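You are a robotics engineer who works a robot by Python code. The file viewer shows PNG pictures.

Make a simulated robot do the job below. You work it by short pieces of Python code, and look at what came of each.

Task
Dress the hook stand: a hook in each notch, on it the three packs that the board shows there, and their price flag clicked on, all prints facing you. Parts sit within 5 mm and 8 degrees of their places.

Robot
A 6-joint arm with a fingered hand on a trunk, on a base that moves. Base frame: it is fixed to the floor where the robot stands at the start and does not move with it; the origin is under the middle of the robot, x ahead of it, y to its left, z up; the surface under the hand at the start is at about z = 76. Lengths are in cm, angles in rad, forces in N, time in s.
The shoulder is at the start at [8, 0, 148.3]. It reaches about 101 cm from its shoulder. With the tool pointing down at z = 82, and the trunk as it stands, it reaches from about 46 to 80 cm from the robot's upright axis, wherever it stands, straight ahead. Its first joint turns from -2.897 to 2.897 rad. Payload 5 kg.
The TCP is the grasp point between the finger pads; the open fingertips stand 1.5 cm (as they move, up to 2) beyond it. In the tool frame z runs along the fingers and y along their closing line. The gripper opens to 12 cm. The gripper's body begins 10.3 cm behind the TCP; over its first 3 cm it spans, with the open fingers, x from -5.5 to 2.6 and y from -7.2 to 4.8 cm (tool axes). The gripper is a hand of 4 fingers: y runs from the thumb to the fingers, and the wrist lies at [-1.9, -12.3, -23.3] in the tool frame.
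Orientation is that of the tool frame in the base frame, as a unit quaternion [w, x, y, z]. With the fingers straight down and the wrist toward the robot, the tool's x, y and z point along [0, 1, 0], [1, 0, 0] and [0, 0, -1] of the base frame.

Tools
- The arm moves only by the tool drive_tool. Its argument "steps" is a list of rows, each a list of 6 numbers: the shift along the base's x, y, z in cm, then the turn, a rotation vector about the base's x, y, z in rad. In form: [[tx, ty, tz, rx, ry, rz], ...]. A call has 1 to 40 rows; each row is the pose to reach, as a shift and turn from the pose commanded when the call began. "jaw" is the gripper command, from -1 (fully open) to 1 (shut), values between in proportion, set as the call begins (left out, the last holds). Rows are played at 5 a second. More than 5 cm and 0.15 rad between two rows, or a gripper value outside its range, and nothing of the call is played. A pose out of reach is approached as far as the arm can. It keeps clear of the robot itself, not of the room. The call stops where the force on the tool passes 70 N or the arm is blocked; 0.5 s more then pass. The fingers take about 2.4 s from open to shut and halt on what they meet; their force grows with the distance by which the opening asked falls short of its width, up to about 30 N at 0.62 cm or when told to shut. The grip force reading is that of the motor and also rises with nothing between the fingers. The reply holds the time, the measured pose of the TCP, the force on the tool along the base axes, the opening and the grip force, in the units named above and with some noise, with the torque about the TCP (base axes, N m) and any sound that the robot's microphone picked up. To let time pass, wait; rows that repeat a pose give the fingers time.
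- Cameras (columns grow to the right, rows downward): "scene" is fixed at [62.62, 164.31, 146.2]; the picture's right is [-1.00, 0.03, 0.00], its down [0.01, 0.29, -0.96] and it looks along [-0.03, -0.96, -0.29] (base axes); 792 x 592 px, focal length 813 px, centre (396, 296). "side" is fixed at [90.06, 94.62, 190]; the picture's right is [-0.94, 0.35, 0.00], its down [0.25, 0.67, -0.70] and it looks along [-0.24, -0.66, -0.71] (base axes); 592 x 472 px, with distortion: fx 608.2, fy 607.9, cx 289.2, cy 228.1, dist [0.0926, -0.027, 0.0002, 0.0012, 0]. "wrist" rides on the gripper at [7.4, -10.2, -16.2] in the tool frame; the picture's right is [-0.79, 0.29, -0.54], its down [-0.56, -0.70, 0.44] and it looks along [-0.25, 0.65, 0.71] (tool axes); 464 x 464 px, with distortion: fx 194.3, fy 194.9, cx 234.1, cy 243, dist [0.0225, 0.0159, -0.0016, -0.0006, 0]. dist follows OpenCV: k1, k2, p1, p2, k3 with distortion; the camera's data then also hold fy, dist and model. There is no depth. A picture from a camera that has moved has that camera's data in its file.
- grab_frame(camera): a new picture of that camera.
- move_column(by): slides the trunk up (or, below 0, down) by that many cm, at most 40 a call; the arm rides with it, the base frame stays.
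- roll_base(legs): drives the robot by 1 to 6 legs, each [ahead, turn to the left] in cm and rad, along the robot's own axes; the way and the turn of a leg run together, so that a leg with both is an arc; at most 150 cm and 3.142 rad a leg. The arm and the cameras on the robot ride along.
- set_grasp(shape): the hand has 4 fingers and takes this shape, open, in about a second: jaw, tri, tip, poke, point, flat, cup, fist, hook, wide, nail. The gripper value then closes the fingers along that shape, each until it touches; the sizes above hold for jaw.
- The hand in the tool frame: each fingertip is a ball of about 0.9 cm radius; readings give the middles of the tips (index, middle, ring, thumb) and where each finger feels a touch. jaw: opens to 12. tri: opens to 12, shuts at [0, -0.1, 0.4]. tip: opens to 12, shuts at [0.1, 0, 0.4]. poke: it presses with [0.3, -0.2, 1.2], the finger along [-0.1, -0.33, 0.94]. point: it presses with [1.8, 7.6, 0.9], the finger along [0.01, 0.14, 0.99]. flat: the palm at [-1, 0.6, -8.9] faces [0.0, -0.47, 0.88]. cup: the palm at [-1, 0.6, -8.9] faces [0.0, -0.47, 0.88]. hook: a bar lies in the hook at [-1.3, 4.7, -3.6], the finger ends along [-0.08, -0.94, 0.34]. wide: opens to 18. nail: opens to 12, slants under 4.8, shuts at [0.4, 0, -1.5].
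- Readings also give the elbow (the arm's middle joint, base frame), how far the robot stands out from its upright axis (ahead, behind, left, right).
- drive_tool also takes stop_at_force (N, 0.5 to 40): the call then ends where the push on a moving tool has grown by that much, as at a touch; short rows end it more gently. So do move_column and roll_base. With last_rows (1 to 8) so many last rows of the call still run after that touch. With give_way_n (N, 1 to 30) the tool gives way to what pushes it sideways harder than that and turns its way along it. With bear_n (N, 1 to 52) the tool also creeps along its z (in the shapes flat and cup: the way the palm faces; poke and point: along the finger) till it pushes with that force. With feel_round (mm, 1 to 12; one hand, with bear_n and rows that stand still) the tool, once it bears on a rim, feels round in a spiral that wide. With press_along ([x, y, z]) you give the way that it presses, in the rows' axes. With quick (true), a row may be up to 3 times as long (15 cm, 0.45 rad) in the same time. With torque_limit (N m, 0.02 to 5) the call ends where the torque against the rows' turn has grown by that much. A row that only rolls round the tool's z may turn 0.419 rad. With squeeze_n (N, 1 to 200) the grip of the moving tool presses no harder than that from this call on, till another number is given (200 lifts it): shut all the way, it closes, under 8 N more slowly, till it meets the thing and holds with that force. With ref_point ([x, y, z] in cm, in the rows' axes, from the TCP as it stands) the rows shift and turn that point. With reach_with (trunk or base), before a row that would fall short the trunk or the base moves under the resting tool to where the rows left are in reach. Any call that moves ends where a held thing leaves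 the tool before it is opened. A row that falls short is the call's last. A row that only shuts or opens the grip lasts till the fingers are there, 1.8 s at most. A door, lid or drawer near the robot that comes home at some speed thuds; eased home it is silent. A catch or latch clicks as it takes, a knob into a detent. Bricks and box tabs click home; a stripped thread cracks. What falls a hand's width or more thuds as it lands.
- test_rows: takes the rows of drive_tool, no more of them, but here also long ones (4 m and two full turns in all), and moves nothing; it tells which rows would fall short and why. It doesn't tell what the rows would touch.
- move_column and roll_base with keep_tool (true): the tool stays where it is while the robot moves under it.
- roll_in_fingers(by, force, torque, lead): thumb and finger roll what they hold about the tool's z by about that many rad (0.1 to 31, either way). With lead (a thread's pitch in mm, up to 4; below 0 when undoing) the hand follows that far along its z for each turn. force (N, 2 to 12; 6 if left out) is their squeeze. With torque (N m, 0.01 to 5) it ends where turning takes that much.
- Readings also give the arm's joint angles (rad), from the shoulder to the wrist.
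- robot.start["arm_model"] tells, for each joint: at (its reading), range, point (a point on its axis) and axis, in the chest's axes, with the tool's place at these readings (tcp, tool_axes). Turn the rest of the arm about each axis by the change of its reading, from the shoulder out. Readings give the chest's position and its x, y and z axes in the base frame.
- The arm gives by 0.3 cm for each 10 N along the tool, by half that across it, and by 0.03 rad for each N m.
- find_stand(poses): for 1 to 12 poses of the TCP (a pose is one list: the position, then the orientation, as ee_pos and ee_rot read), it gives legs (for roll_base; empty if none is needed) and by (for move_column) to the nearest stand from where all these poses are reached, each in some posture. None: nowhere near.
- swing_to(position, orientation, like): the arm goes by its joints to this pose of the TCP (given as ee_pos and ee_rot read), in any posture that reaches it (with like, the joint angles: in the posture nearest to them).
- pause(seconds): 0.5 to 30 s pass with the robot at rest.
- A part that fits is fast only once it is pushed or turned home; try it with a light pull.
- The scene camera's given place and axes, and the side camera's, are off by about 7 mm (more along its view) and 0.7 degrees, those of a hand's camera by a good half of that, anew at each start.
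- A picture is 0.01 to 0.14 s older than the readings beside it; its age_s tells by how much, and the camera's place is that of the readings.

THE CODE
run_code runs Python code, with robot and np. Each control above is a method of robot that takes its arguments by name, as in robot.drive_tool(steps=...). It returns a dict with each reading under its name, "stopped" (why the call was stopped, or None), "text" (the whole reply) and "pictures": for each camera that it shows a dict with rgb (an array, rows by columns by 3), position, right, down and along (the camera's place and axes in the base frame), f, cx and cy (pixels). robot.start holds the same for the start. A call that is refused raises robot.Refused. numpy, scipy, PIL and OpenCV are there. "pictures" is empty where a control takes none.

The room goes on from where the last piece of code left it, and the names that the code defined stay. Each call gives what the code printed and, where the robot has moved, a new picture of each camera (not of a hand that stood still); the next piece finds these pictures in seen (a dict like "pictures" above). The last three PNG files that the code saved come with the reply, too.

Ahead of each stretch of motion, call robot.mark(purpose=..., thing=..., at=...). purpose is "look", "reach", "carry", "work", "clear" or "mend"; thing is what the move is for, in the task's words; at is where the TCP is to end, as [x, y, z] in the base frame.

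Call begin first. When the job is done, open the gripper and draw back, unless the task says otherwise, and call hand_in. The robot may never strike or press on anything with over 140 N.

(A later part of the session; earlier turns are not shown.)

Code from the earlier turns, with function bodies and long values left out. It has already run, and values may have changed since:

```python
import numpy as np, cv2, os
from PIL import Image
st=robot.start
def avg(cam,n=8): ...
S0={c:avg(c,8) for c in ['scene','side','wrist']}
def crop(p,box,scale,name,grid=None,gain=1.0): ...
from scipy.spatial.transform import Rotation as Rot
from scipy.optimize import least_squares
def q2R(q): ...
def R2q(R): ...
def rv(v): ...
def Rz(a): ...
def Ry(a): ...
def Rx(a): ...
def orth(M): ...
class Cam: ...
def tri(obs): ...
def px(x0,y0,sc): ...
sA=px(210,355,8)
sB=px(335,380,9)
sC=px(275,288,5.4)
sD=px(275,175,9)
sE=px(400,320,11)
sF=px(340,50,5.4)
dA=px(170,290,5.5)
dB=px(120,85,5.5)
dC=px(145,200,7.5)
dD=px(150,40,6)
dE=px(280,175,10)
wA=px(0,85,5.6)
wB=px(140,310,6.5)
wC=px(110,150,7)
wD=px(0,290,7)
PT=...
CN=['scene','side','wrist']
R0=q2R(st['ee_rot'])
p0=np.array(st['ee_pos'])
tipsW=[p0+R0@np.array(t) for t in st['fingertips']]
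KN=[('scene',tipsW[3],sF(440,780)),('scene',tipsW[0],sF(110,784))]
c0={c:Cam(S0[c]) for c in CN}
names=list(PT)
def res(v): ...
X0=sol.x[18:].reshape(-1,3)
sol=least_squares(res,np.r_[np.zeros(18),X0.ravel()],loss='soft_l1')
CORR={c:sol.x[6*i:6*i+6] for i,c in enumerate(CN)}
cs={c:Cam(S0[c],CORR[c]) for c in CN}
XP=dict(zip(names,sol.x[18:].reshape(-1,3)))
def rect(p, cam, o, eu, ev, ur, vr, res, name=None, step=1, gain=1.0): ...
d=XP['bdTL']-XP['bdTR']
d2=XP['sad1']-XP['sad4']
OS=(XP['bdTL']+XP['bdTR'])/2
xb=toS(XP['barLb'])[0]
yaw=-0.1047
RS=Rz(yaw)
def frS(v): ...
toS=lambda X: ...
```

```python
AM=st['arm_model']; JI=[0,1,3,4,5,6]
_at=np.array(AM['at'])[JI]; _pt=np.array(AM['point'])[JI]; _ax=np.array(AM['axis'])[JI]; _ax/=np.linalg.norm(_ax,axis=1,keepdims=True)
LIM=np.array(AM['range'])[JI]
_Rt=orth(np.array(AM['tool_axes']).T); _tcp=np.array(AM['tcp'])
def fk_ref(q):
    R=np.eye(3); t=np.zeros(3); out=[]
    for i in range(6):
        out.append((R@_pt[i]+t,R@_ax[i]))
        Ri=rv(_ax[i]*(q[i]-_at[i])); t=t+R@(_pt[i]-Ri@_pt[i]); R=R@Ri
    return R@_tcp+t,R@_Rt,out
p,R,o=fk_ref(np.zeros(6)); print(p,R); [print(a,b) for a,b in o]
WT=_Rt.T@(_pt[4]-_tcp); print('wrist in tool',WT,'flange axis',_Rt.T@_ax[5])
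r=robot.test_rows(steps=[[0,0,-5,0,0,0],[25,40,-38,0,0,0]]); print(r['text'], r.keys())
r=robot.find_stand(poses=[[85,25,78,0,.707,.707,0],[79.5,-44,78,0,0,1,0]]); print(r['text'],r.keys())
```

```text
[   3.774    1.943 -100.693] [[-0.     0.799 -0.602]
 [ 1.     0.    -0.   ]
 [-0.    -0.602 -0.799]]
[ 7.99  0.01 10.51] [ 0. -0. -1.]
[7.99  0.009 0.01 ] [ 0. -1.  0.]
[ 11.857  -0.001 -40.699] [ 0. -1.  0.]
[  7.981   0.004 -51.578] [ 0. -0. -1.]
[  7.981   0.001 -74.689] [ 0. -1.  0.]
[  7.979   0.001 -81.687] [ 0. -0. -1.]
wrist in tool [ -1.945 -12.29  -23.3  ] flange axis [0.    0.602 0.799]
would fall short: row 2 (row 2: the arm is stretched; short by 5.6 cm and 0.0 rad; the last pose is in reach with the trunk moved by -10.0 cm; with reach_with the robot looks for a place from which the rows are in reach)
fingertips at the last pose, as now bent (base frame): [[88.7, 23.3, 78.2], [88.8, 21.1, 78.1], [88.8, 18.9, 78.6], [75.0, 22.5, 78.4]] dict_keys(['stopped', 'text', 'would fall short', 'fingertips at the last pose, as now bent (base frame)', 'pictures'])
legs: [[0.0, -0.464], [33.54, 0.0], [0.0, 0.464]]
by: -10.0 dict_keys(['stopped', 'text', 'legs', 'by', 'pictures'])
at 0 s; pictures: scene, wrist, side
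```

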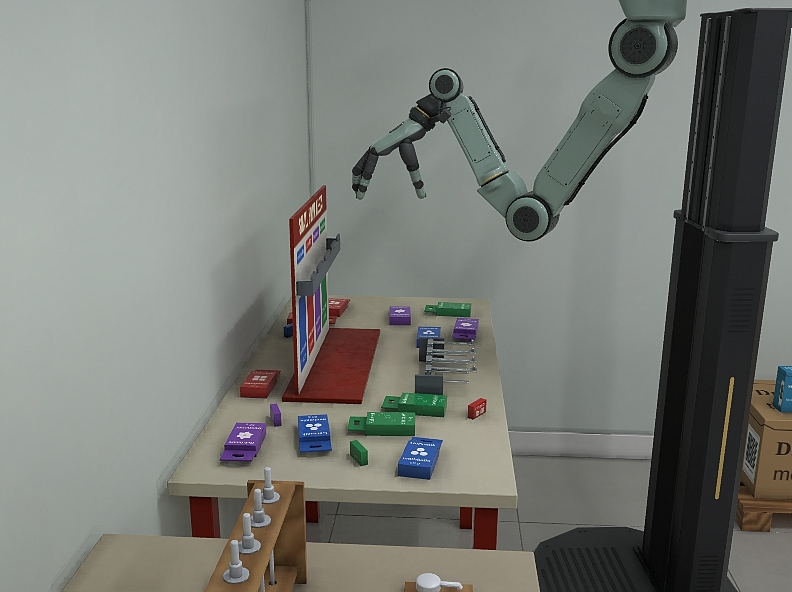

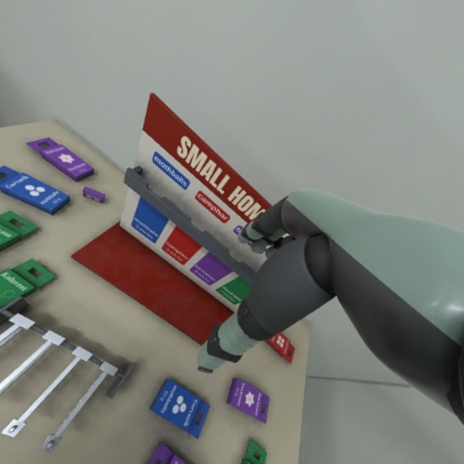

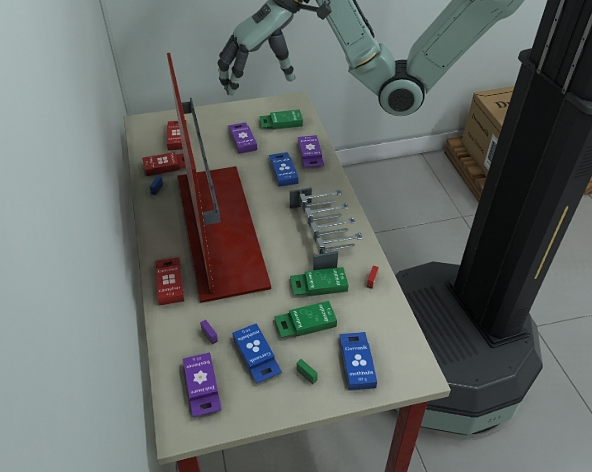

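```python
from scipy.ndimage import map_coordinates, gaussian_filter
def box_edges(lo,hi):
    E=[]
    for ax in range(3):
        o=[a for a in range(3) if a!=ax]
        for s0 in (0,1):
            for s1 in (0,1):
                a=np.zeros(3); a[o[0]]=(lo,hi)[s0][o[0]]; a[o[1]]=(lo,hi)[s1][o[1]]; b=a.copy(); a[ax]=lo[ax]; b[ax]=hi[ax]
                E.append((a,b))
    return E
def occl(Pts,cp,boxes,eps=0.03):
    # Pts (n,3), camera cp, in the boxes' frame
    d=cp-Pts; hid=np.zeros(len(Pts),bool)
    for lo,hi in boxes:
        lo=np.array(lo)+eps; hi=np.array(hi)-eps
        with np.errstate(divide='ignore',invalid='ignore'):
            t0=(lo-Pts)/d; t1=(hi-Pts)/d
        tn=np.nanmax(np.minimum(t0,t1),1); tf=np.nanmin(np.maximum(t0,t1),1)
        hid|=(tf>np.maximum(tn,0))&(tn<1)
    return hid
PD=np.array([9.3,5.75,2.3,3.6,0.3,1.85,1.9,1.1]) # L W T tabL tabT slotX slotW slotH
def pack_model(d=None):
    L,W,T,TL,tt,sx,sw,sh=PD if d is None else d
    x0=L/2+sx-sh/2; x1=x0+sh; xt=L/2+TL; h=tt/2
    body=([-L/2,-W/2,-T/2],[L/2,W/2,T/2])
    boxes=[body,([L/2-.1,-W/2,-h],[x0,W/2,h]),([x1,-W/2,-h],[xt,W/2,h]),([x0-.1,-W/2,-h],[x1+.1,-sw/2,h]),([x0-.1,sw/2,-h],[x1+.1,W/2,h])]
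    E=box_edges(*body)+box_edges([L/2,-W/2,-h],[xt,W/2,h])+[e for e in box_edges([x0,-sw/2,-h],[x1,sw/2,h]) if abs(e[0][2]-e[1][2])<1e-6]
    return np.array(E),boxes
FD=np.array([1.2,4.4,2.6])
def flag_model(d=None):
    t,w,h=FD if d is None else d
    b=([-t/2,-w/2,0],[t/2,w/2,h]); return np.array(box_edges(*b)),[b]
HUE={'B':(0.13,0.3,0.57),'R':(0.68,0.16,0.16),'P':(0.33,0.17,0.5),'G':(0.13,0.56,0.31)}
def colscore(rgb,k):
    r,g,b=[rgb[...,i].astype(float) for i in range(3)]; s=r+g+b+25
    return {'B':(b-r)/s-np.maximum(0,r-g)/s*2,'R':(r-np.maximum(g,b))/s,'P':(np.minimum(r*1.3,b)-g)/s,'G':(g-np.maximum(r,b*0.8))/s}[k]
def find_edges(img,cam,model,R,p,rng,col=None,sp=3.0,mask=None,world_occ=None,minlen=1.0,gmin=5):
    E,boxes=model; cpo=R.T@(cam.p-p); idx=[];ts=[]
    for i,(a,b) in enumerate(E):
        if np.linalg.norm(a-b)<minlen: continue
        ua,ub=cam.proj(p+R@a),cam.proj(p+R@b); n=int(min(np.linalg.norm(ua-ub)/sp,40))
        if n<1: continue
        t=(np.arange(n)+1)/(n+1); idx+=[i]*n; ts+=list(t)
    idx=np.array(idx,int); ts=np.array(ts)
    if len(idx)==0: return None
    Po=E[idx,0]*(1-ts[:,None])+E[idx,1]*ts[:,None]
    ok=~occl(Po,cpo,boxes); Pw=p+Po@R.T
    ok&=((Pw-cam.p)@cam.R)[:,2]>1
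    c3=(Pw-cam.p)@cam.R; ok&=np.hypot(c3[:,0],c3[:,1])<1.7*c3[:,2]
    if world_occ is not None: ok&=~world_occ(Pw,cam.p)
    uv=cam.proj(Pw); H,W=img.shape[:2]; ok&=(uv[:,0]>3)&(uv[:,0]<W-4)&(uv[:,1]>3)&(uv[:,1]<H-4)
    if mask is not None: ok&=~mask[np.clip(uv[:,1].round().astype(int),0,H-1),np.clip(uv[:,0].round().astype(int),0,W-1)]
    idx,ts,Pw,uv=idx[ok],ts[ok],Pw[ok],uv[ok]
    if len(idx)==0: return None
    dw=(E[idx,1]-E[idx,0])@R.T; dw/=np.linalg.norm(dw,axis=1,keepdims=True)
    tg=cam.proj(Pw+0.05*dw)-uv; tg/=np.linalg.norm(tg,axis=1,keepdims=True); nn=np.stack([-tg[:,1],tg[:,0]],1)
    # drop points with another visible edge of the model close by and parallel
    keep=np.ones(len(idx),bool)
    for k in range(len(idx)):
        dd=uv-uv[k]; m=(idx!=idx[k])&(abs(tg@tg[k])>0.9)&(abs(dd@tg[k])<sp)&(abs(dd@nn[k])<1.8)&(abs(dd@nn[k])>0.3)
        if m.any(): keep[k]=False
    s=np.arange(-rng-1.5,rng+1.51,0.25); prof=0
    for o in (-1,0,1):
        Q=uv[:,None]+s[None,:,None]*nn[:,None]+o*tg[:,None]
        prof=prof+np.stack([map_coordinates(img[...,c],[Q[...,1],Q[...,0]],order=1,mode='nearest') for c in range(3)],-1)/3
    g=np.linalg.norm(prof[:,4:]-prof[:,:-4],axis=-1); sg=s[2:-2]
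    w=np.exp(-0.5*(sg/max(rng*0.8,0.8))**2); lm=np.zeros_like(g,bool); lm[:,1:-1]=(g[:,1:-1]>=g[:,:-2])&(g[:,1:-1]>=g[:,2:]); lm[:,abs(sg)>rng]=False
    sc=np.where(lm,np.sqrt(g)*w,0); j=sc.argmax(1); ar=np.arange(len(j)); keep&=(sc[ar,j]>0)&(g[ar,j]>gmin)
    jj=np.clip(j[:,None]+np.arange(-3,4),0,len(sg)-1); gg=np.maximum(g[ar[:,None],jj]-0.6*g[ar,j][:,None],0)+1e-9; off=(gg*sg[jj]).sum(1)/gg.sum(1)
    if col:
        a=prof[ar,np.clip(j+2-6,0,len(s)-1)]; b=prof[ar,np.clip(j+2+6,0,len(s)-1)]
        keep&=np.maximum(colscore(a,col),colscore(b,col))>0.08
        keep&=np.minimum(a.min(1),b.min(1))<150
    wt=np.minimum(g[ar,j]/25,1)
    return dict(idx=idx[keep],t=ts[keep],uv=(uv+off[:,None]*nn)[keep],n=nn[keep],w=wt[keep])
def edge_res(m,cam,E,R,p):
    if m is None or len(m['idx'])==0: return np.zeros(0)
    Po=E[m['idx'],0]*(1-m['t'][:,None])+E[m['idx'],1]*m['t'][:,None]
    return ((cam.proj(p+Po@R.T)-m['uv'])*m['n']).sum(1)*m['w']
def draw(p,cam,items,box,scale,name=None,gain=1.2,grid=None):
    a=crop(p,box,scale,None,grid,gain).copy()
    for model,R,pp in items:
        E,boxes=model; cpo=R.T@(cam.p-pp)
        for e in E:
            t=np.linspace(0,1,max(3,int(np.linalg.norm(e[1]-e[0])*6)))[:,None]; Po=e[0]*(1-t)+e[1]*t
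            Pw=pp+Po@R.T; c3=(Pw-cam.p)@cam.R
            v=~occl(Po,cpo,boxes)&(c3[:,2]>1)&(np.hypot(c3[:,0],c3[:,1])<1.8*c3[:,2]); uv=(cam.proj(Pw)+0.5-np.array([int(box[0]),int(box[1])]))*scale
            for u in uv[v]:
                if 0<=u[0]<a.shape[1] and 0<=u[1]<a.shape[0]: a[int(u[1]):int(u[1])+2,int(u[0]):int(u[0])+2]=(255,255,0)
    if name: Image.fromarray(a).save(name)
    return a
BOARD=[([0,-21.9,76],[0.8,21.9,115.1]),([-3.5,-21,99],[-2.9,21,103.2]),([-3,20.2,99],[0,21,102]),([-3,-21,99],[0,-20.2,102])]
def wocc(Pw,cp): return occl(toS(Pw),toS(cp),BOARD+[([-30.5,19.7,76],[-24.4,20.4,81.8]),([-30.5,-3.5,76],[-24.4,-2.8,81.8]),([-37.5,-1.5,79],[-26.5,18.2,82.5])],eps=-0.3)
ZT=76.0
def pk(a,b): # from the middle of the far end and the middle of the tab's end
    a=np.array(a,float);b=np.array(b,float); d=(b-a)/np.linalg.norm(b-a); return [*(b-d*8.25),np.arctan2(d[1],d[0])]
h=lambda u,z:cs['side'].hit(u,z)[:2]
m2=lambda f,a,b,z:(h(f(*a),z)+h(f(*b),z))/2
PK={'P1':pk(m2(dA,(69,380),(218,344),78.3),m2(dA,(120,696),(283,657),77.3)),
'B1':pk(m2(dA,(342,236),(476,182),78.3),m2(dA,(477,513),(616,452),77.3)),
'G1':pk(m2(dA,(874,59),(918,165),78.3),m2(dA,(572,146),(613,262),77.3)),
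'G2':pk(m2(dE,(635,921),(682,1100),78.3),m2(dC,(1087,570),(1112,705),77.3)),
'B2':pk(m2(dA,(980,514),(1138,505),78.3),m2(dA,(931,243),(1075,230),77.3)),
'R1':pk(m2(dC,(94,738),(287,711),78.3),m2(dC,(76,457),(256,429),77.3)),
'P2':pk(m2(dB,(645,338),(752,322),78.3),m2(dB,(594,223),(695,206),77.3)),
'B3':pk(m2(dB,(866,520),(980,503),78.3),m2(dB,(818,384),(923,368),77.3)),
'P3':pk(m2(dB,(977,286),(1083,275),78.3),m2(dB,(1012,450),(1124,442),77.3)),
'G3':pk(m2(dB,(988,134),(1006,193),78.3),m2(dB,(765,171),(773,233),77.3))}
a=m2(dB,(122,402),(139,463),78.3); b=m2(dB,(303,368),(322,428),78.3); PK['R2']=[*((a+b)/2),np.arctan2(*(b-a)[::-1])]
a=h(dB(257,322),78.3); b=h(dB(263,199),77.3); d=(b-a)/np.linalg.norm(b-a); PK['R3']=[*(b-d*8.25+np.array([d[1],-d[0]])*2.87),np.arctan2(d[1],d[0])]
def fl(a,b):
    d=b-a; return [*((a+b)/2),np.arctan2(-d[0],d[1]) if d[1]>0 else np.arctan2(d[0],-d[1])]
FL={'P':fl(m2(dA,(164,177),(196,163),78.6),m2(dA,(227,259),(260,243),78.6)),'G':fl(m2(dA,(697,393),(720,378),78.6),m2(dA,(787,472),(810,456),78.6)),
'R':fl(m2(dE,(933,904),(990,918),78.6),m2(dE,(877,1044),(936,1057),78.6)),'B':fl(m2(dB,(207,498),(232,503),78.6),m2(dB,(163,557),(190,563),78.6))}
print(PK,FL)
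IM0={c:S0[c]['rgb'].astype(np.float32) for c in CN}
hm=np.zeros((464,464),np.uint8); cv2.fillPoly(hm,[np.array([(235,232),(290,188),(464,215),(464,430),(400,380),(335,300),(270,345),(245,365),(212,378),(192,372),(193,350),(215,318),(240,295),(255,265)])],1); HM0=hm>0
kp=list(PK); kf=list(FL)
def unpack(v):
    cs_={c:Cam(S0[c],v[6*i:6*i+6]) for i,c in enumerate(CN)}; zt=v[18]; pd=v[19:27]; fd=v[27:30]; ob=v[30:].reshape(-1,3); it=[]
    pm=pack_model(pd); fm=flag_model(fd)
    for k,o in zip(kp+kf,ob):
        it.append((k,pm,Rz(o[2]),np.array([o[0],o[1],zt+pd[2]/2])) if len(k)==2 else (k,fm,Rz(o[2]),np.array([o[0],o[1],zt])))
    return cs_,it
v=np.r_[np.concatenate([CORR[c] for c in CN]),ZT,PD,FD,np.array([PK[k] for k in kp]+[FL[k] for k in kf]).ravel()]
vp=v.copy()
for rng in (2,1.5,1.2):
    cs_,it=unpack(v)
    M=[[find_edges(IM0[c],cs_[c],m,R,p,rng,k[0],2.5,HM0 if c=='wrist' else None,wocc) for c in CN] for k,m,R,p in it]
    def f(v):
        cs_,it=unpack(v)
        r=[edge_res(M[i][j],cs_[c],m[0],R,p)/0.3 for i,(k,m,R,p) in enumerate(it) for j,c in enumerate(CN)]
        r.append(res(np.r_[v[:18],sol.x[18:]])*0.7); r.append((v[18:30]-vp[18:30])/0.3)
        return np.concatenate(r)
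    s2=least_squares(f,v,loss='cauchy',x_scale='jac',max_nfev=8); v=s2.x
print(v[:18],v[18],v[19:27],v[27:30]); 
cs_,it=unpack(v)
for (k,m,R,p),o in zip(it,v[30:].reshape(-1,3)): print(k,o[:2],np.degrees(o[2]).round(1),toS(p))
draw(S0['side'],cs_['side'],[i[1:] for i in it],(135,95,395,425),3.7,'a.png'); draw(S0['scene'],cs_['scene'],[i[1:] for i in it],(210,290,500,490),4.2,'b.png');
```

```text
{'P1': [np.float64(85.3641267904299), np.float64(24.849261818096366), np.float64(1.4886949814052535)], 'B1': [np.float64(72.83520591718128), np.float64(21.750490635532714), np.float64(1.6808373765078166)], 'G1': [np.float64(57.949565978789046), np.float64(18.967822117533704), np.float64(-0.04845486082544234)], 'G2': [np.float64(51.087884103761944), np.float64(9.997169827346061), np.float64(-0.2011772259942288)], 'B2': [np.float64(53.42882096956418), np.float64(33.64840197058452), np.float64(-1.8372440307583435)], 'R1': [np.float64(86.18770621628084), np.float64(-1.6687758014667526), np.float64(-1.7063782299725503)], 'P2': [np.float64(53.40446807115644), np.float64(-49.57455868125669), np.float64(-1.6176264841211527)], 'B3': [np.float64(46.79198668941752), np.float64(-31.532971755987937), np.float64(-1.6900078154448643)], 'P3': [np.float64(36.31058243813098), np.float64(-38.72259759146033), np.float64(1.3580833635913871)], 'G3': [np.float64(37.93527853461161), np.float64(-55.12706858363145), np.float64(-0.17669697705227558)], 'R2': [np.float64(79.05446314161487), np.float64(-47.009682924049635), np.float64(3.100530340643774)], 'R3': [np.float64(71.91548528885355), np.float64(-57.85426694764646), np.float64(-1.7951395278508309)]} {'P': [np.float64(80.82957337480218), np.float64(14.534789507038312), np.float64(0.2921427081660252)], 'G': [np.float64(64.0532060458755), np.float64(31.032779470168705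), np.float64(0.43154069483953844)], 'R': [np.float64(40.02973851896321), np.float64(12.570677840963747), np.float64(-0.7259273309226023)], 'B': [np.float64(82.04078711299732), np.float64(-38.02730426109183), np.float64(-0.6572180394500768)]}
[ 0.05  -0.172 -0.138  0.002  0.003 -0.003 -0.539  0.55   0.53  -0.002 -0.007 -0.002 -0.023  0.063 -0.149 -0.001 -0.001 -0.005] 75.96051258291038 [9.435 5.739 2.363 3.521 0.254 1.969 2.188 1.071] [1.369 4.76  2.772]
P1 [85.34  24.905] 85.3 [ 6.123 43.03  77.142]
B1 [72.836 21.702] 96.3 [-5.978 38.537 77.142]
G1 [57.957 18.997] -3.3 [-20.493  34.292  77.142]
G2 [51.051 10.032] -11.4 [-26.424  24.654  77.142]
B2 [53.361 33.66 ] -104.7 [-26.596  48.394  77.142]
R1 [86.198 -1.765] -97.8 [ 9.763 16.594 77.142]
P2 [ 53.343 -49.8  ] -91.9 [-17.892 -34.61   77.142]
B3 [ 46.731 -31.536] -96.2 [-26.377 -17.138  77.142]
P3 [ 36.256 -38.766] 78.0 [-36.038 -25.423  77.142]
G3 [ 37.732 -55.152] -10.2 [-32.858 -41.565  77.142]
R2 [ 79.123 -46.881] 177.3 [  7.442 -29.014  77.142]
R3 [ 71.884 -57.931] -102.3 [  1.397 -40.759  77.142]
P [80.868 14.648] 15.9 [ 2.747 32.361 75.961]
G [64.147 31.301] 25.2 [-15.623  47.176  75.961]
R [40.196 12.763] -40.0 [-37.505  26.236  75.961]
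B [ 82.158 -37.916] -35.2 [  9.523 -19.78   75.961]
at 0 s; pictures: a.png, b.png
```

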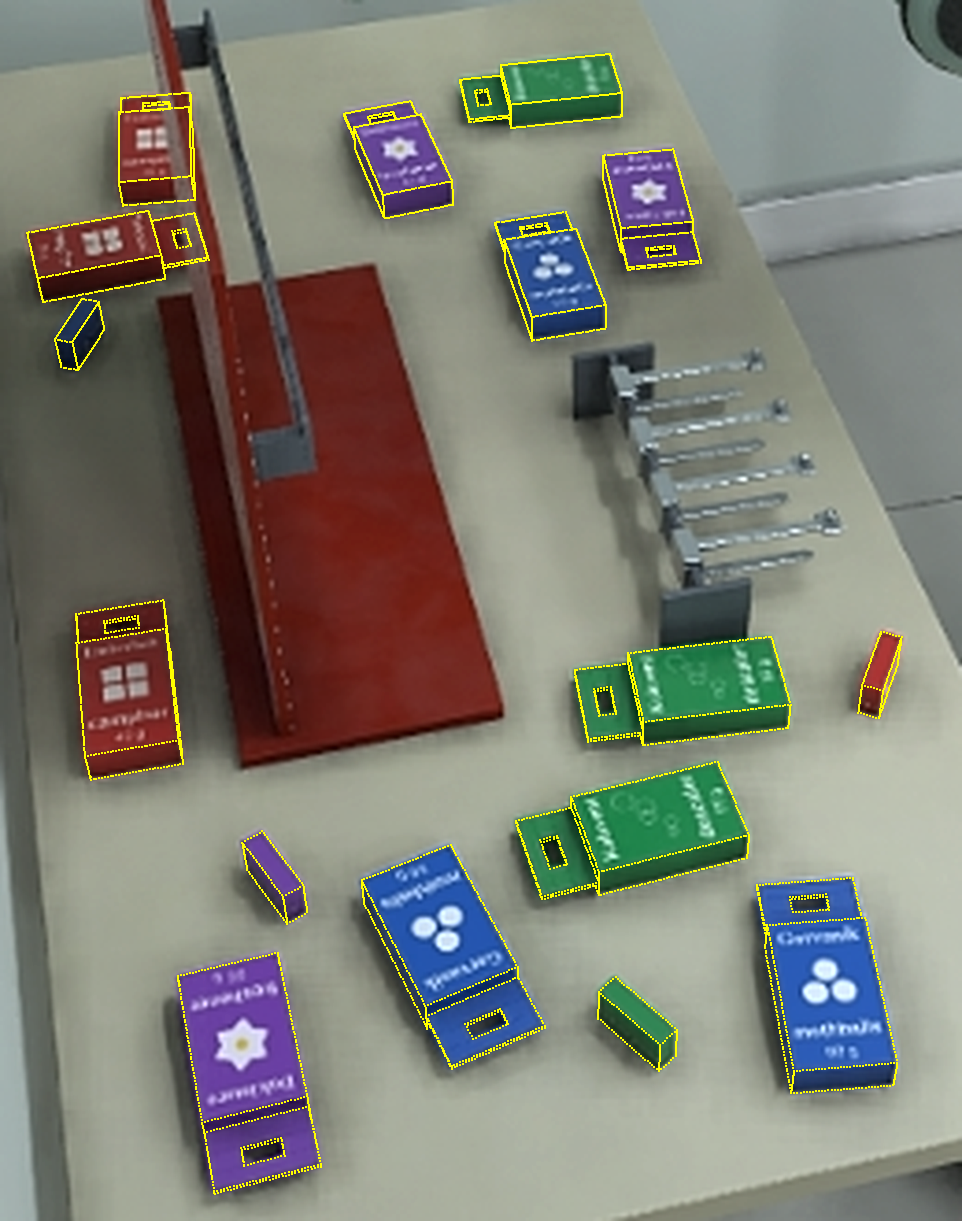

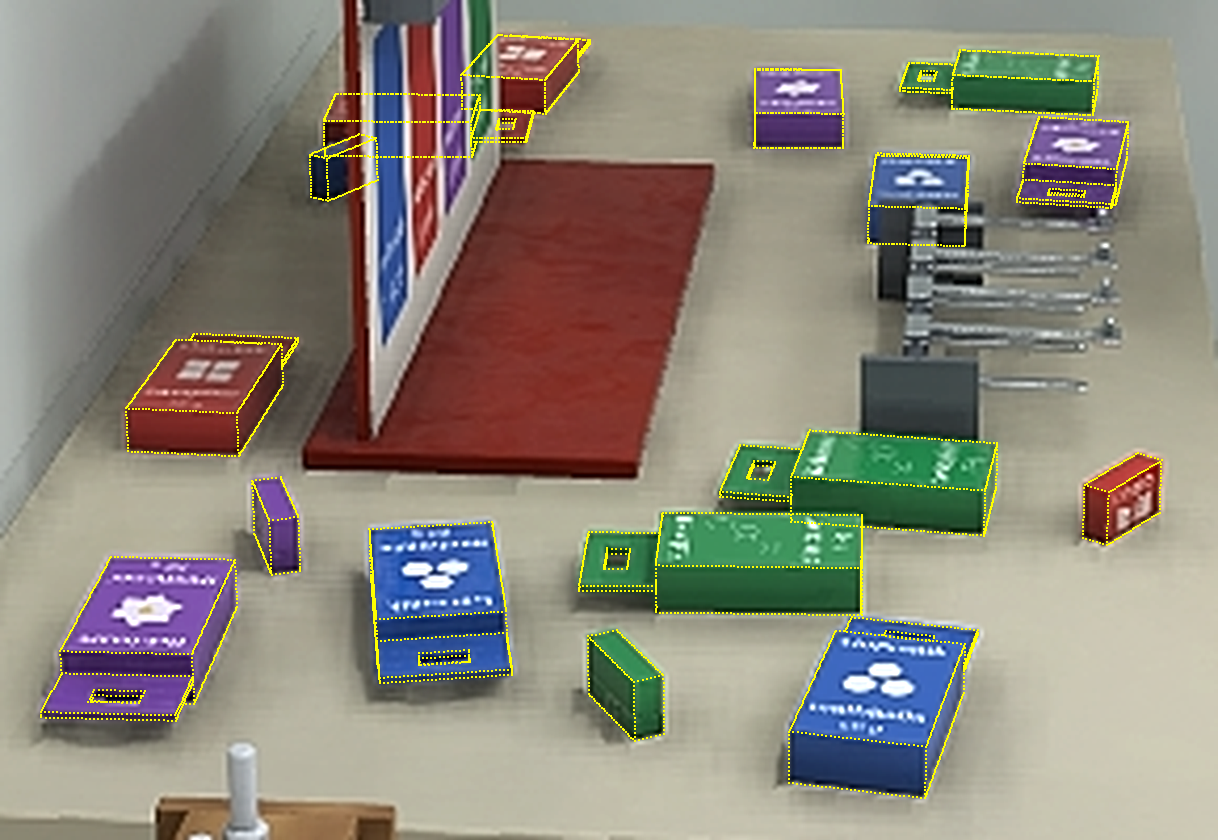

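```python
CORR={c:v[6*i:6*i+6].copy() for i,c in enumerate(CN)}; ZT=v[18]; PD=v[19:27].copy(); FD=v[27:30].copy(); cs=cs_
OBJ={k:(R,p) for k,m,R,p in it}
RT0=fk_ref(np.zeros(6))[1]
UA=np.array([3.867,-40.709]); FA=np.array([-3.876,-33.99]); L1=np.linalg.norm(UA); L2=np.linalg.norm(FA)
a1=np.arctan2(UA[0],-UA[1]); a2=np.arctan2(FA[0],-FA[1])
def rz(a): c,s=np.cos(a),np.sin(a); return np.array([[c,-s,0],[s,c,0],[0,0,1.]])
def ry(a): c,s=np.cos(a),np.sin(a); return np.array([[c,0,s],[0,1.,0],[-s,0,c]])
wrap=lambda a:(a+np.pi)%(2*np.pi)-np.pi
def ik(p,R,B):
    # B=(x,y,heading,chest z); returns list of (q, points) for both wrist flips, no limits applied
    Rb=rz(B[2]); W=Rb.T@(p+R@WT-np.array([B[0],B[1],B[3]]))-np.array([7.99,0,0.01])
    q1=-np.arctan2(W[1],W[0]); r=np.hypot(W[0],W[1]); d=np.hypot(r,W[2])
    c=(d*d-L1*L1-L2*L2)/(2*L1*L2)
    if abs(c)>=1: return []
    e=np.arccos(c); q4=e+a1-a2; q2=np.arctan2(r,-W[2])-np.arctan2(L2*np.sin(e),L1+L2*c)-a1
    R3=rz(-q1)@ry(-(q2+q4)); M=R3.T@Rb.T@R@RT0.T  # = rz(-q5) ry(-q6) rz(-q7)
    b=np.arccos(np.clip(M[2,2],-1,1)); a=np.arctan2(M[1,2],M[0,2]); g=np.arctan2(M[2,1],-M[2,0])
    return [np.array([q1,q2,q4,wrap(-a),-b,wrap(-g)]),np.array([q1,q2,q4,wrap(-a+np.pi),b,wrap(-g+np.pi)])]
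def armpts(q,B):
    Rb=rz(B[2]); o=np.array([B[0],B[1],B[3]]); S=o+Rb@np.array([7.99,0,0.01]); R2=Rb@rz(-q[0])@ry(-q[1]); R3=R2@ry(-q[2])
    E=S+R2@np.array([UA[0],0,UA[1]]); F=E+R3@np.array([FA[0],0,-10.9]); W=E+R3@np.array([FA[0],0,FA[1]])
    return S,E,F,W
print(ik(p0,R0,(0,0,0,148.26)))
# hand as spheres in the tool frame, for an opening w
def hand_sph(w):
    h=w/2+0.9; S=[]
    for x,dz,bow in ((1.1,0.4,0),(-1.1,0.4,1),(-3.5,-0.2,1)):
        kn=np.array([x,(3.6+0.25*h) +bow*(1.4+0.1*h),-4.3]); tip=np.array([x,h,dz]); mc=np.array([x+0.1,3.9,-9.6])
        S+=[(*tip,0.9),(*(tip*.5+kn*.5+[0,.3,0]),1.0),(*kn,1.1),(*(kn*.5+mc*.5),1.1),(*mc,1.3)]
    tip=np.array([0,-h,0.3]); mc=np.array([0.3,-(2.6+0.35*h),-6]); S+=[(*tip,0.9),(*(tip*.6+mc*.4),1.1),(*mc,1.3),(0.6,-3.8,-9,2.0)]
    for y,z in ((1.5,-11.3),(-1,-13),(-3.5,-14.5)):
        for x in (0.8,-1.6,-4): S.append((x,y,z,2.0))
    S+=[(-1.9,-6.6,-16,3.7),(-1.9,-9,-19,3.5),(7.4,-10.6,-17,2.2),(4,-9,-17,1.2)]
    return np.array(S)
HS=hand_sph(7.5)
def sph_all(p,R,q,B,hs=None):
    hs=HS if hs is None else hs
    S,E,F,W=armpts(q,B); A=[(*W,4.8),(*E,6.0)]
    for t in (0,.2,.4,.6,.8): A.append((*(F*(1-t)+W*t),4.2))
    for t in (.3,.55,.8): A.append((*(S*(1-t)+E*t),5))
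    return np.vstack([np.c_[p+hs[:,:3]@R.T,hs[:,3]],A]),len(hs)
def dbox(P,lo,hi):
    d=np.maximum(np.array(lo)-P,P-np.array(hi)); return np.linalg.norm(np.maximum(d,0),axis=1)+np.minimum(d.max(1),0)
ENV={'table':([-43.3,-57.5,72],[16.2,57.8,ZT]),'wall':([17.5,-200,0],[40,200,300]),'board':BOARD[0],'bar':([-3.5,-21,99],[0,21,103.3]),'plate':([-13.5,-22.8,76],[3.5,22.8,77.1]),
     'rack':([-27.6,-3.5,76],[-26.8,20.4,81.9]),'rackL':([-30.5,19.7,76],[-24.4,20.4,81.9]),'rackR':([-30.5,-3.5,76],[-24.4,-2.8,81.9])}
def clear(p,R,q,B,extra={},skip=(),hs=None,objs=()):
    A,nh=sph_all(p,R,q,B,hs); P=toS(A[:,:3]); out={}
    for k,(lo,hi) in {**ENV,**extra}.items():
        if k in skip: continue
        d=dbox(P,lo,hi)-A[:,3]
        if k=='table': d[[0,1,5,6,10,11,15,16]]+=2.0
        out[k]=d.min()
    for k in objs:
        Ro,po=OBJ[k]; Q=(A[:,:3]-po)@Ro
        out[k]=((dbox(Q,[-4.7,-2.9,-1.2],[8.2,2.9,1.2]) if len(k)==2 else dbox(Q,[-.7,-2.4,0],[.7,2.4,2.8]))-A[:,3]).min()
    Q=(A[:,:3]-np.array([B[0],B[1],0]))@rz(B[2]); out['column']=(dbox(Q,[-22,-11,0],[-4,11,160])-A[:,3]).min()
    n=min(nh,len(A)); S,E,F,W=armpts(q,B)
    k=min(out,key=out.get); return out[k],k
def jm(q): return np.minimum(q-LIM[:,0],LIM[:,1]-q)
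def okq(q,m=0.08): return jm(q).min()>m and q[2]>0.42
XF=lambda inv: np.diag([-1.,1,-1]) if inv else np.diag([1.,-1,-1])   # tool axes in the pack's frame
def pack_grasp(inv,tilt,gx=0,gz=0.1):
    # tilt>0: wrist leans toward the tab. returns the tool's pose in the pack's frame
    R=ry(tilt)@XF(inv); return R,np.array([gx,0,gz])-R@np.array([0,0,0.4])
RH=RS@np.array([[0,0,-1.],[0,1,0],[1,0,0]])  # pack hanging: x up, z toward the robot
COL={'B':15,'R':5,'P':-5,'G':-15}
def hang_pose(col,depth): return RH,frS([-11.9+depth,COL[col],99.2-PD[0]/2-PD[5]])
def comp(A,Bq): return A[0]@Bq[0],A[1]+A[0]@Bq[1]
def zr(p,R,Bxy,**kw):
    s=''
    for z in range(106,157,5):
        B=(*Bxy,z); so=[q for q in ik(p,R,B) if okq(q)]
        if not so: s+='.' if ik(p,R,B) else ' '; continue
        c,k=clear(p,R,so[0],B,**kw)
        s+=('#' if len(so)==2 else ('-' if so[0][4]<0 else '+')) if c>0.3 else k[0]
    return s
HOOKS={'hooks':([-14,-16,98.8],[-3,16,103.3])}
for Bxy in [(0,0,0),(12,-12,-0.1),(22,-24,-0.6)]:
    print('BASE',Bxy,' z 106..156')
    for k in kp:
        yw=np.arctan2(OBJ[k][0][1,0],OBJ[k][0][0,0]); inv=abs(yw+np.pi/2)<0.6
        for iv in (inv,not inv):
            print(k,'inv' if iv else 'nor',end=' ')
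            for t in (0,0.3):
                G=pack_grasp(iv,t); R,p=comp(OBJ[k],G); Rh,ph=comp(hang_pose(k[0],-2),G)
                print('| t=%.1f pick[%s] hang[%s]'%(t,zr(p,R,Bxy,extra=HOOKS,skip=['rackL']),zr(ph,Rh,Bxy)),end='')
            print()
```

```text
[array([ 0.489,  0.429,  2.163,  0.316, -1.987, -0.269]), array([ 0.489,  0.429,  2.163, -2.825,  1.987,  2.873])]
BASE (0, 0, 0)  z 106..156
P1 nor | t=0.0 pick[-----      ] hang[t#####+####]| t=0.3 pick[###        ] hang[t########+#]
P1 inv | t=0.0 pick[           ] hang[t#####++###]| t=0.3 pick[           ] hang[########+++]
B1 nor | t=0.0 pick[tt-------. ] hang[t####+++###]| t=0.3 pick[tt---####  ] hang[t#######+++]
B1 inv | t=0.0 pick[           ] hang[t#####++###]| t=0.3 pick[           ] hang[t########++]
G1 nor | t=0.0 pick[.......##  ] hang[t-####+###+]| t=0.3 pick[.......    ] hang[t---#####+#]
G1 inv | t=0.0 pick[...####### ] hang[t####+++## ]| t=0.3 pick[....####.  ] hang[########++#]
G2 nor | t=0.0 pick[........rrr] hang[t-####+###+]| t=0.3 pick[........rr ] hang[t---#####+#]
G2 inv | t=0.0 pick[....rrrrrrr] hang[t####+++## ]| t=0.3 pick[......rrrr ] hang[########++#]
B2 inv | t=0.0 pick[..#########] hang[t#####++###]| t=0.3 pick[.##########] hang[t########++]
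B2 nor | t=0.0 pick[.......    ] hang[t####+++###]| t=0.3 pick[......##   ] hang[t#######+++]
R1 inv | t=0.0 pick[bbbbbhb    ] hang[t#####++###]| t=0.3 pick[bbbbbh.    ] hang[t########++]
R1 nor | t=0.0 pick[           ] hang[t####++####]| t=0.3 pick[           ] hang[t########++]
P2 inv | t=0.0 pick[########   ] hang[t#####++###]| t=0.3 pick[######     ] hang[########+++]
P2 nor | t=0.0 pick[           ] hang[t#####+####]| t=0.3 pick[           ] hang[t########+#]
B3 inv | t=0.0 pick[..#########] hang[t#####++###]| t=0.3 pick[...########] hang[t########++]
B3 nor | t=0.0 pick[.........  ] hang[t####+++###]| t=0.3 pick[........   ] hang[t#######+++]
P3 nor | t=0.0 pick[...########] hang[t#####+####]| t=0.3 pick[..------###] hang[t########+#]
P3 inv | t=0.0 pick[........-  ] hang[t#####++###]| t=0.3 pick[........## ] hang[########+++]
G3 nor | t=0.0 pick[.######### ] hang[t-####+###+]| t=0.3 pick[.########  ] hang[t---#####+#]
G3 inv | t=0.0 pick[..         ] hang[t####+++## ]| t=0.3 pick[           ] hang[########++#]
R2 nor | t=0.0 pick[           ] hang[t####++####]| t=0.3 pick[           ] hang[t########++]
R2 inv | t=0.0 pick[           ] hang[t#####++###]| t=0.3 pick[bbb.       ] hang[t########++]
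R3 inv | t=0.0 pick[           ] hang[t#####++###]| t=0.3 pick[           ] hang[t########++]
R3 nor | t=0.0 pick[           ] hang[t####++####]| t=0.3 pick[           ] hang[t########++]
BASE (12, -12, -0.1)  z 106..156
P1 nor | t=0.0 pick[rr#####    ] hang[...ccccccc#]| t=0.3 pick[#####      ] hang[....ccccccc]
P1 inv | t=0.0 pick[           ] hang[...cccccc##]| t=0.3 pick[           ] hang[....#ccccc+]
B1 nor | t=0.0 pick[ttt----### ] hang[tt###+++###]| t=0.3 pick[tt#######. ] hang[tt#####+++#]
B1 inv | t=0.0 pick[           ] hang[....ccccccc]| t=0.3 pick[           ] hang[.....cccccc]
G1 nor | t=0.0 pick[........#  ] hang[...cccccccc]| t=0.3 pick[........   ] hang[....ccccccc]
G1 inv | t=0.0 pick[...########] hang[tt####+++##]| t=0.3 pick[....#hhhhh ] hang[tt######+++]
G2 nor | t=0.0 pick[.........rr] hang[...cccccccc]| t=0.3 pick[.........r ] hang[....ccccccc]
G2 inv | t=0.0 pick[...rrrrrrrr] hang[tt####+++##]| t=0.3 pick[....rrrrrrr] hang[tt######+++]
B2 inv | t=0.0 pick[...####### ] hang[....ccccccc]| t=0.3 pick[..#########] hang[.....cccccc]
B2 nor | t=0.0 pick[.....##    ] hang[tt###+++###]| t=0.3 pick[.....####  ] hang[tt#####+++#]
R1 inv | t=0.0 pick[rbbbbbhhbb ] hang[...cccccccc]| t=0.3 pick[rbbbbbbhhh ] hang[.....cccccc]
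R1 nor | t=0.0 pick[           ] hang[.t##ccc+###]| t=0.3 pick[           ] hang[...###cc+++]
P2 inv | t=0.0 pick[...########] hang[...cccccc##]| t=0.3 pick[....###### ] hang[....#ccccc+]
P2 nor | t=0.0 pick[........#  ] hang[...ccccccc#]| t=0.3 pick[........   ] hang[....ccccccc]
B3 inv | t=0.0 pick[....#ccccc#] hang[....ccccccc]| t=0.3 pick[....#######] hang[.....cccccc]
B3 nor | t=0.0 pick[..........h] hang[tt###+++###]| t=0.3 pick[..........-] hang[tt#####+++#]
P3 nor | t=0.0 pick[....#######] hang[...ccccccc#]| t=0.3 pick[.....######] hang[....ccccccc]
P3 inv | t=0.0 pick[..........-] hang[...cccccc##]| t=0.3 pick[.........#+] hang[....#ccccc+]
G3 nor | t=0.0 pick[...########] hang[...cccccccc]| t=0.3 pick[...########] hang[....ccccccc]
G3 inv | t=0.0 pick[........-  ] hang[tt####+++##]| t=0.3 pick[........   ] hang[tt######+++]
R2 nor | t=0.0 pick[           ] hang[.t##ccc+###]| t=0.3 pick[..##.      ] hang[...###cc+++]
R2 inv | t=0.0 pick[.bbbbhhb   ] hang[...cccccccc]| t=0.3 pick[bbbbbbbhh  ] hang[.....cccccc]
R3 inv | t=0.0 pick[t########  ] hang[...cccccccc]| t=0.3 pick[#######    ] hang[.....cccccc]
R3 nor | t=0.0 pick[           ] hang[.t##ccc+###]| t=0.3 pick[           ] hang[...###cc+++]
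BASE (22, -24, -0.6)  z 106..156
P1 nor | t=0.0 pick[#####.     ] hang[..t##+++###]| t=0.3 pick[.          ] hang[.......+++#]
P1 inv | t=0.0 pick[           ] hang[....ccccccc]| t=0.3 pick[           ] hang[......ccccc]
B1 nor | t=0.0 pick[rrr######  ] hang[t......... ]| t=0.3 pick[rr######   ] hang[..........#]
B1 inv | t=0.0 pick[           ] hang[...###--###]| t=0.3 pick[           ] hang[....####--#]
G1 nor | t=0.0 pick[.......    ] hang[...#+++####]| t=0.3 pick[.....      ] hang[....##++++#]
G1 inv | t=0.0 pick[.trr#######] hang[....ccccccc]| t=0.3 pick[.rrrhhhhhh ] hang[.....cccccc]
G2 nor | t=0.0 pick[.......... ] hang[...#+++####]| t=0.3 pick[.........  ] hang[....##++++#]
G2 inv | t=0.0 pick[..ttrrrrrrr] hang[....ccccccc]| t=0.3 pick[..trrrrrrrr] hang[.....cccccc]
B2 inv | t=0.0 pick[...####    ] hang[...###--###]| t=0.3 pick[.t#######  ] hang[....####--#]
B2 nor | t=0.0 pick[..##       ] hang[t......... ]| t=0.3 pick[.r#####    ] hang[..........#]
R1 inv | t=0.0 pick[bbbbbbbhhb ] hang[....#-#####]| t=0.3 pick[tbbbbbbbhhh] hang[.....--####]
R1 nor | t=0.0 pick[           ] hang[tt........#]| t=0.3 pick[....       ] hang[.........+#]
P2 inv | t=0.0 pick[...t#ccccc#] hang[....ccccccc]| t=0.3 pick[.....######] hang[......ccccc]
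P2 nor | t=0.0 pick[..........-] hang[..t##+++###]| t=0.3 pick[..........-] hang[.......+++#]
B3 inv | t=0.0 pick[......ccccc] hang[...###--###]| t=0.3 pick[.....cccccc] hang[....####--#]
B3 nor | t=0.0 pick[...........] hang[t......... ]| t=0.3 pick[...........] hang[..........#]
P3 nor | t=0.0 pick[......#####] hang[..t##+++###]| t=0.3 pick[......#####] hang[.......+++#]
P3 inv | t=0.0 pick[..........c] hang[....ccccccc]| t=0.3 pick[...........] hang[......ccccc]
G3 nor | t=0.0 pick[.....cccccc] hang[...#+++####]| t=0.3 pick[....ccccccc] hang[....##++++#]
G3 inv | t=0.0 pick[..........-] hang[....ccccccc]| t=0.3 pick[..........-] hang[.....cccccc]
R2 nor | t=0.0 pick[......##   ] hang[tt........#]| t=0.3 pick[.....##### ] hang[.........+#]
R2 inv | t=0.0 pick[....bbbbbbb] hang[....#-#####]| t=0.3 pick[..bbbbbbbbb] hang[.....--####]
R3 inv | t=0.0 pick[..t-----###] hang[....#-#####]| t=0.3 pick[..t########] hang[.....--####]
R3 nor | t=0.0 pick[........   ] hang[tt........#]| t=0.3 pick[.......    ] hang[.........+#]
at 0 s; pictures: none, as the robot has not moved
```

```python
HG=5.6
RA=RS@np.diag([1.,-1,-1])
hs2=hand_sph(2.5)
for i,(sy,ny) in enumerate(zip([16.7,11.2,5.7,0.2],[15,5,-5,-15])):
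    print(i,'pick[%s]'%zr(frS([-27.22-HG,sy,82.5]),RA,(0,0,0),hs=hs2,skip=['rack']),'over[%s]'%zr(frS([-3.2-HG,ny,107]),RA,(0,0,0),hs=hs2),'set[%s]'%zr(frS([-3.2-HG,ny,102.5]),RA,(0,0,0),hs=hs2))
def flag_grasp(kind,tilt=0,gz=1.85):
    # flag frame: x = away from the print, z up
    R={'t':np.array([[0,1.,0],[1,0,0],[0,0,-1]]),'wr':np.diag([-1.,1,-1]),'wl':np.diag([1.,-1,-1])}[kind]@ry(tilt)
    return R,np.array([0,0,gz])-R@np.array([0,0,0.4])
PACKS={'packs':([-12.5,-18,88],[-4,18,101])}
def show(Bxy):
    print('BASE',Bxy)
    for k,iv,t in [('R2',0,0.0),('R2',0,0.2),('R3',1,0.1),('P2',1,0.1),('G3',0,0.1)]:
        G=pack_grasp(iv,t); R,p=comp(OBJ[k],G); Rh,ph=comp(hang_pose(k[0],-2),G)
        print(k,t,'pick[%s] hang[%s]'%(zr(p,R,Bxy,extra=HOOKS),zr(ph,Rh,Bxy)))
    for k in 'BRPG':
        print('flag',k,end=' ')
        for kind in ('t','wr'):
            G=flag_grasp(kind); R,p=comp(OBJ[k],G); Rh,ph=comp((RS,frS([-13,COL[k],103.5])),G); hs_=hand_sph(3 if kind=='t' else 6)
            print(kind,'pick[%s] set[%s]'%(zr(p,R,Bxy,extra={**HOOKS,**PACKS},hs=hs_),zr(ph,Rh,Bxy,hs=hs_)),end=' | ')
        print()
for Bxy in [(0,0,0),(8,-30,0),(10,-30,-0.4),(8,-38,-0.1),(12,-34,-0.6),(4,-40,-0.2)]: show(Bxy)
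```

```text
0 pick[.........##] over[...........] set[..........#]
1 pick[........###] over[..........#] set[.........##]
2 pick[........###] over[.........##] set[........###]
3 pick[.......####] over[........###] set[.......####]
BASE (0, 0, 0)
R2 0.0 pick[           ] hang[t####++####]
R2 0.2 pick[           ] hang[t######+++#]
R3 0.1 pick[           ] hang[t######++##]
P2 0.1 pick[#######.   ] hang[t######++##]
G3 0.1 pick[.######### ] hang[t--####+###]
flag B t pick[ppbh.      ] set[.......----] | wr pick[           ] set[..........#] | 
flag R t pick[.....######] set[.......----] | wr pick[...##ccccc#] set[...........] | 
flag P t pick[r-------   ] set[.......----] | wr pick[           ] set[...........] | 
flag G t pick[tt-------- ] set[......-----] | wr pick[...###.    ] set[..........#] | 
BASE (8, -30, 0)
R2 0.0 pick[...#       ] hang[tt###+++## ]
R2 0.2 pick[...###     ] hang[tt####+++##]
R3 0.1 pick[tt-----### ] hang[...ccccccc+]
P2 0.1 pick[...########] hang[....ccccccc]
G3 0.1 pick[.....##c###] hang[..##cccc+##]
flag B t pick[ppppbbbbbb ] set[.......####] | wr pick[#######.   ] set[........###] | 
flag R t pick[.......####] set[........---] | wr pick[..---------] set[.........##] | 
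flag P t pick[pppppp.    ] set[........---] | wr pick[           ] set[..........#] | 
flag G t pick[-----##    ] set[........---] | wr pick[           ] set[...........] | 
BASE (10, -30, -0.4)
R2 0.0 pick[...###     ] hang[ttt##+++## ]
R2 0.2 pick[...####    ] hang[tt####+++##]
R3 0.1 pick[ttt-----###] hang[...--ccc+++]
P2 0.1 pick[...########] hang[....ccccccc]
G3 0.1 pick[.....cccccc] hang[..####+++##]
flag B t pick[bbbbbbbbbb ] set[.......####] | wr pick[.#######   ] set[........###] | 
flag R t pick[.......### ] set[........###] | wr pick[..---------] set[.........##] | 
flag P t pick[pppppp     ] set[........---] | wr pick[           ] set[..........#] | 
flag G t pick[----##     ] set[........---] | wr pick[           ] set[...........] | 
BASE (8, -38, -0.1)
R2 0.0 pick[...###     ] hang[tt##+++##  ]
R2 0.2 pick[...####.   ] hang[tt####+++# ]
R3 0.1 pick[.tt-------#] hang[..---######]
P2 0.1 pick[...########] hang[...cccccccc]
G3 0.1 pick[......ccccc] hang[tt####+++##]
flag B t pick[bbbbbbbbbb ] set[.......####] | wr pick[########   ] set[.......####] | 
flag R t pick[......###  ] set[........###] | wr pick[.----------] set[........###] | 
flag P t pick[ppp.       ] set[........---] | wr pick[           ] set[.........##] | 
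flag G t pick[-#.        ] set[........---] | wr pick[           ] set[...........] | 
BASE (12, -34, -0.6)
R2 0.0 pick[....###    ] hang[ttt##++##  ]
R2 0.2 pick[...#####   ] hang[ttt###+++# ]
R3 0.1 pick[.tt-------#] hang[...-#######]
P2 0.1 pick[...###cccc#] hang[....cccccc+]
G3 0.1 pick[......ccccc] hang[.t####+++##]
flag B t pick[.bbbbbbbbb ] set[.......####] | wr pick[.########  ] set[.......####] | 
flag R t pick[......###  ] set[........###] | wr pick[.t---------] set[........###] | 
flag P t pick[ppppp      ] set[........#--] | wr pick[           ] set[..........#] | 
flag G t pick[####       ] set[........---] | wr pick[           ] set[...........] | 
BASE (4, -40, -0.2)
R2 0.0 pick[..##       ] hang[tt##+++#   ]
R2 0.2 pick[.#####.    ] hang[t####+++#  ]
R3 0.1 pick[ttt-------.] hang[tt---######]
P2 0.1 pick[..-------##] hang[..---ccc##+]
G3 0.1 pick[.......####] hang[tt####+++##]
flag B t pick[bbbbbbbbb  ] set[......#####] | wr pick[#######    ] set[.....######] | 
flag R t pick[.....###   ] set[.......####] | wr pick[-----------] set[.......####] | 
flag P t pick[           ] set[.......#---] | wr pick[           ] set[.........##] | 
flag G t pick[           ] set[........---] | wr pick[           ] set[..........#] |
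at 0 s; pictures: none, as the robot has not moved
```

```python
for zt in (148.3,152,155):
  for t in (0,0.08,0.15):
    Rg=RS@ry(-t)@np.diag([1.,-1,-1]); B=(0,0,0,zt)
    print(zt,t,(Rg@WT).round(1))
    for nm,pp in [('pick0',[-27.22-HG,16.7,82.5]),('lift0',[-27.22-HG,16.7,90]),('pick3',[-27.22-HG,0.2,82.5]),('mid',[-20,16,102]),('pre0',[-12,15,106]),('over0',[-3.2-HG,15,106]),('over1',[-3.2-HG,5,106]),('over3',[-3.2-HG,-15,106])]:
        print('   ',nm,[q[[2,3,4]].round(2) for q in ik(frS(pp),Rg,B) if q[4]<0],end='')
    print()
# what the open tri shape reports costs a move, so only look at the stand's bar closely here
rect(S0['wrist'],cs['wrist'],frS([-3.5,0,0]),-RS[:,1],[0,0,1],(-22,10),(106,97),38,'a.png',1,1.8)
rect(S0['scene'],cs['scene'],frS([0,21,0]),-RS[:,0],[0,0,1],(-2,6),(106,97),90,'b.png',1,1.5);
```

```text
148.3 0 [-0.6 12.4 23.3]
    pick0 [array([ 1.62, -0.59, -1.92])]    lift0 [array([ 1.83, -0.65, -2.1 ])]    pick3 [array([ 1.75, -0.65, -1.67])]    mid [array([ 1.72, -0.77, -2.2 ])]    pre0 [array([ 1.51, -0.75, -2.15])]    over0 [array([ 1.37, -0.73, -2.09])]    over1 [array([ 1.46, -0.73, -2.03])]    over3 [array([ 1.42, -0.65, -1.82])]
148.3 0.08 [-2.5 12.6 23.1]
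    pick0 [array([ 1.66, -0.61, -1.87])]    lift0 [array([ 1.87, -0.67, -2.05])]    pick3 [array([ 1.78, -0.65, -1.6 ])]    mid [array([ 1.78, -0.77, -2.16])]    pre0 [array([ 1.58, -0.76, -2.11])]    over0 [array([ 1.45, -0.74, -2.06])]    over1 [array([ 1.54, -0.72, -1.99])]    over3 [array([ 1.49, -0.62, -1.78])]
148.3 0.15 [-4.1 12.8 22.7]
    pick0 [array([ 1.68, -0.64, -1.83])]    lift0 [array([ 1.9 , -0.68, -2.01])]    pick3 [array([ 1.81, -0.66, -1.53])]    mid [array([ 1.82, -0.78, -2.11])]    pre0 [array([ 1.63, -0.77, -2.07])]    over0 [array([ 1.51, -0.75, -2.02])]    over1 [array([ 1.6 , -0.72, -1.95])]    over3 [array([ 1.55, -0.6 , -1.74])]
152 0 [-0.6 12.4 23.3]
    pick0 [array([ 1.5 , -0.57, -1.83])]    lift0 [array([ 1.73, -0.62, -2.01])]    pick3 [array([ 1.63, -0.64, -1.58])]    mid [array([ 1.66, -0.72, -2.13])]    pre0 [array([ 1.45, -0.72, -2.08])]    over0 [array([ 1.31, -0.7 , -2.03])]    over1 [array([ 1.4 , -0.7 , -1.96])]    over3 [array([ 1.36, -0.64, -1.74])]
152 0.08 [-2.5 12.6 23.1]
    pick0 [array([ 1.54, -0.6 , -1.78])]    lift0 [array([ 1.77, -0.64, -1.96])]    pick3 [array([ 1.67, -0.65, -1.51])]    mid [array([ 1.71, -0.73, -2.08])]    pre0 [array([ 1.52, -0.73, -2.04])]    over0 [array([ 1.39, -0.71, -1.99])]    over1 [array([ 1.48, -0.7 , -1.92])]    over3 [array([ 1.44, -0.62, -1.71])]
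152 0.15 [-4.1 12.8 22.7]
    pick0 [array([ 1.56, -0.62, -1.74])]    lift0 [array([ 1.8 , -0.66, -1.92])]    pick3 [array([ 1.69, -0.66, -1.45])]    mid [array([ 1.76, -0.74, -2.04])]    pre0 [array([ 1.57, -0.74, -2.  ])]    over0 [array([ 1.45, -0.72, -1.96])]    over1 [array([ 1.54, -0.7 , -1.88])]    over3 [array([ 1.5 , -0.59, -1.67])]
155 0 [-0.6 12.4 23.3]
    pick0 [array([ 1.39, -0.56, -1.75])]    lift0 [array([ 1.65, -0.6 , -1.94])]    pick3 [array([ 1.53, -0.65, -1.51])]    mid [array([ 1.6 , -0.69, -2.07])]    pre0 [array([ 1.39, -0.69, -2.02])]    over0 [array([ 1.25, -0.68, -1.97])]    over1 [array([ 1.35, -0.68, -1.9 ])]    over3 [array([ 1.3 , -0.63, -1.68])]
155 0.08 [-2.5 12.6 23.1]
    pick0 [array([ 1.43, -0.59, -1.71])]    lift0 [array([ 1.68, -0.62, -1.89])]    pick3 [array([ 1.56, -0.66, -1.44])]    mid [array([ 1.65, -0.7 , -2.02])]    pre0 [array([ 1.46, -0.7 , -1.98])]    over0 [array([ 1.33, -0.69, -1.93])]    over1 [array([ 1.42, -0.68, -1.86])]    over3 [array([ 1.38, -0.61, -1.64])]
155 0.15 [-4.1 12.8 22.7]
    pick0 [array([ 1.46, -0.61, -1.67])]    lift0 [array([ 1.71, -0.64, -1.85])]    pick3 [array([ 1.59, -0.67, -1.38])]    mid [array([ 1.7 , -0.71, -1.98])]    pre0 [array([ 1.52, -0.71, -1.95])]    over0 [array([ 1.39, -0.7 , -1.9 ])]    over1 [array([ 1.48, -0.68, -1.82])]    over3 [array([ 1.44, -0.59, -1.6 ])]
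at 0 s; pictures: a.png, b.png
```

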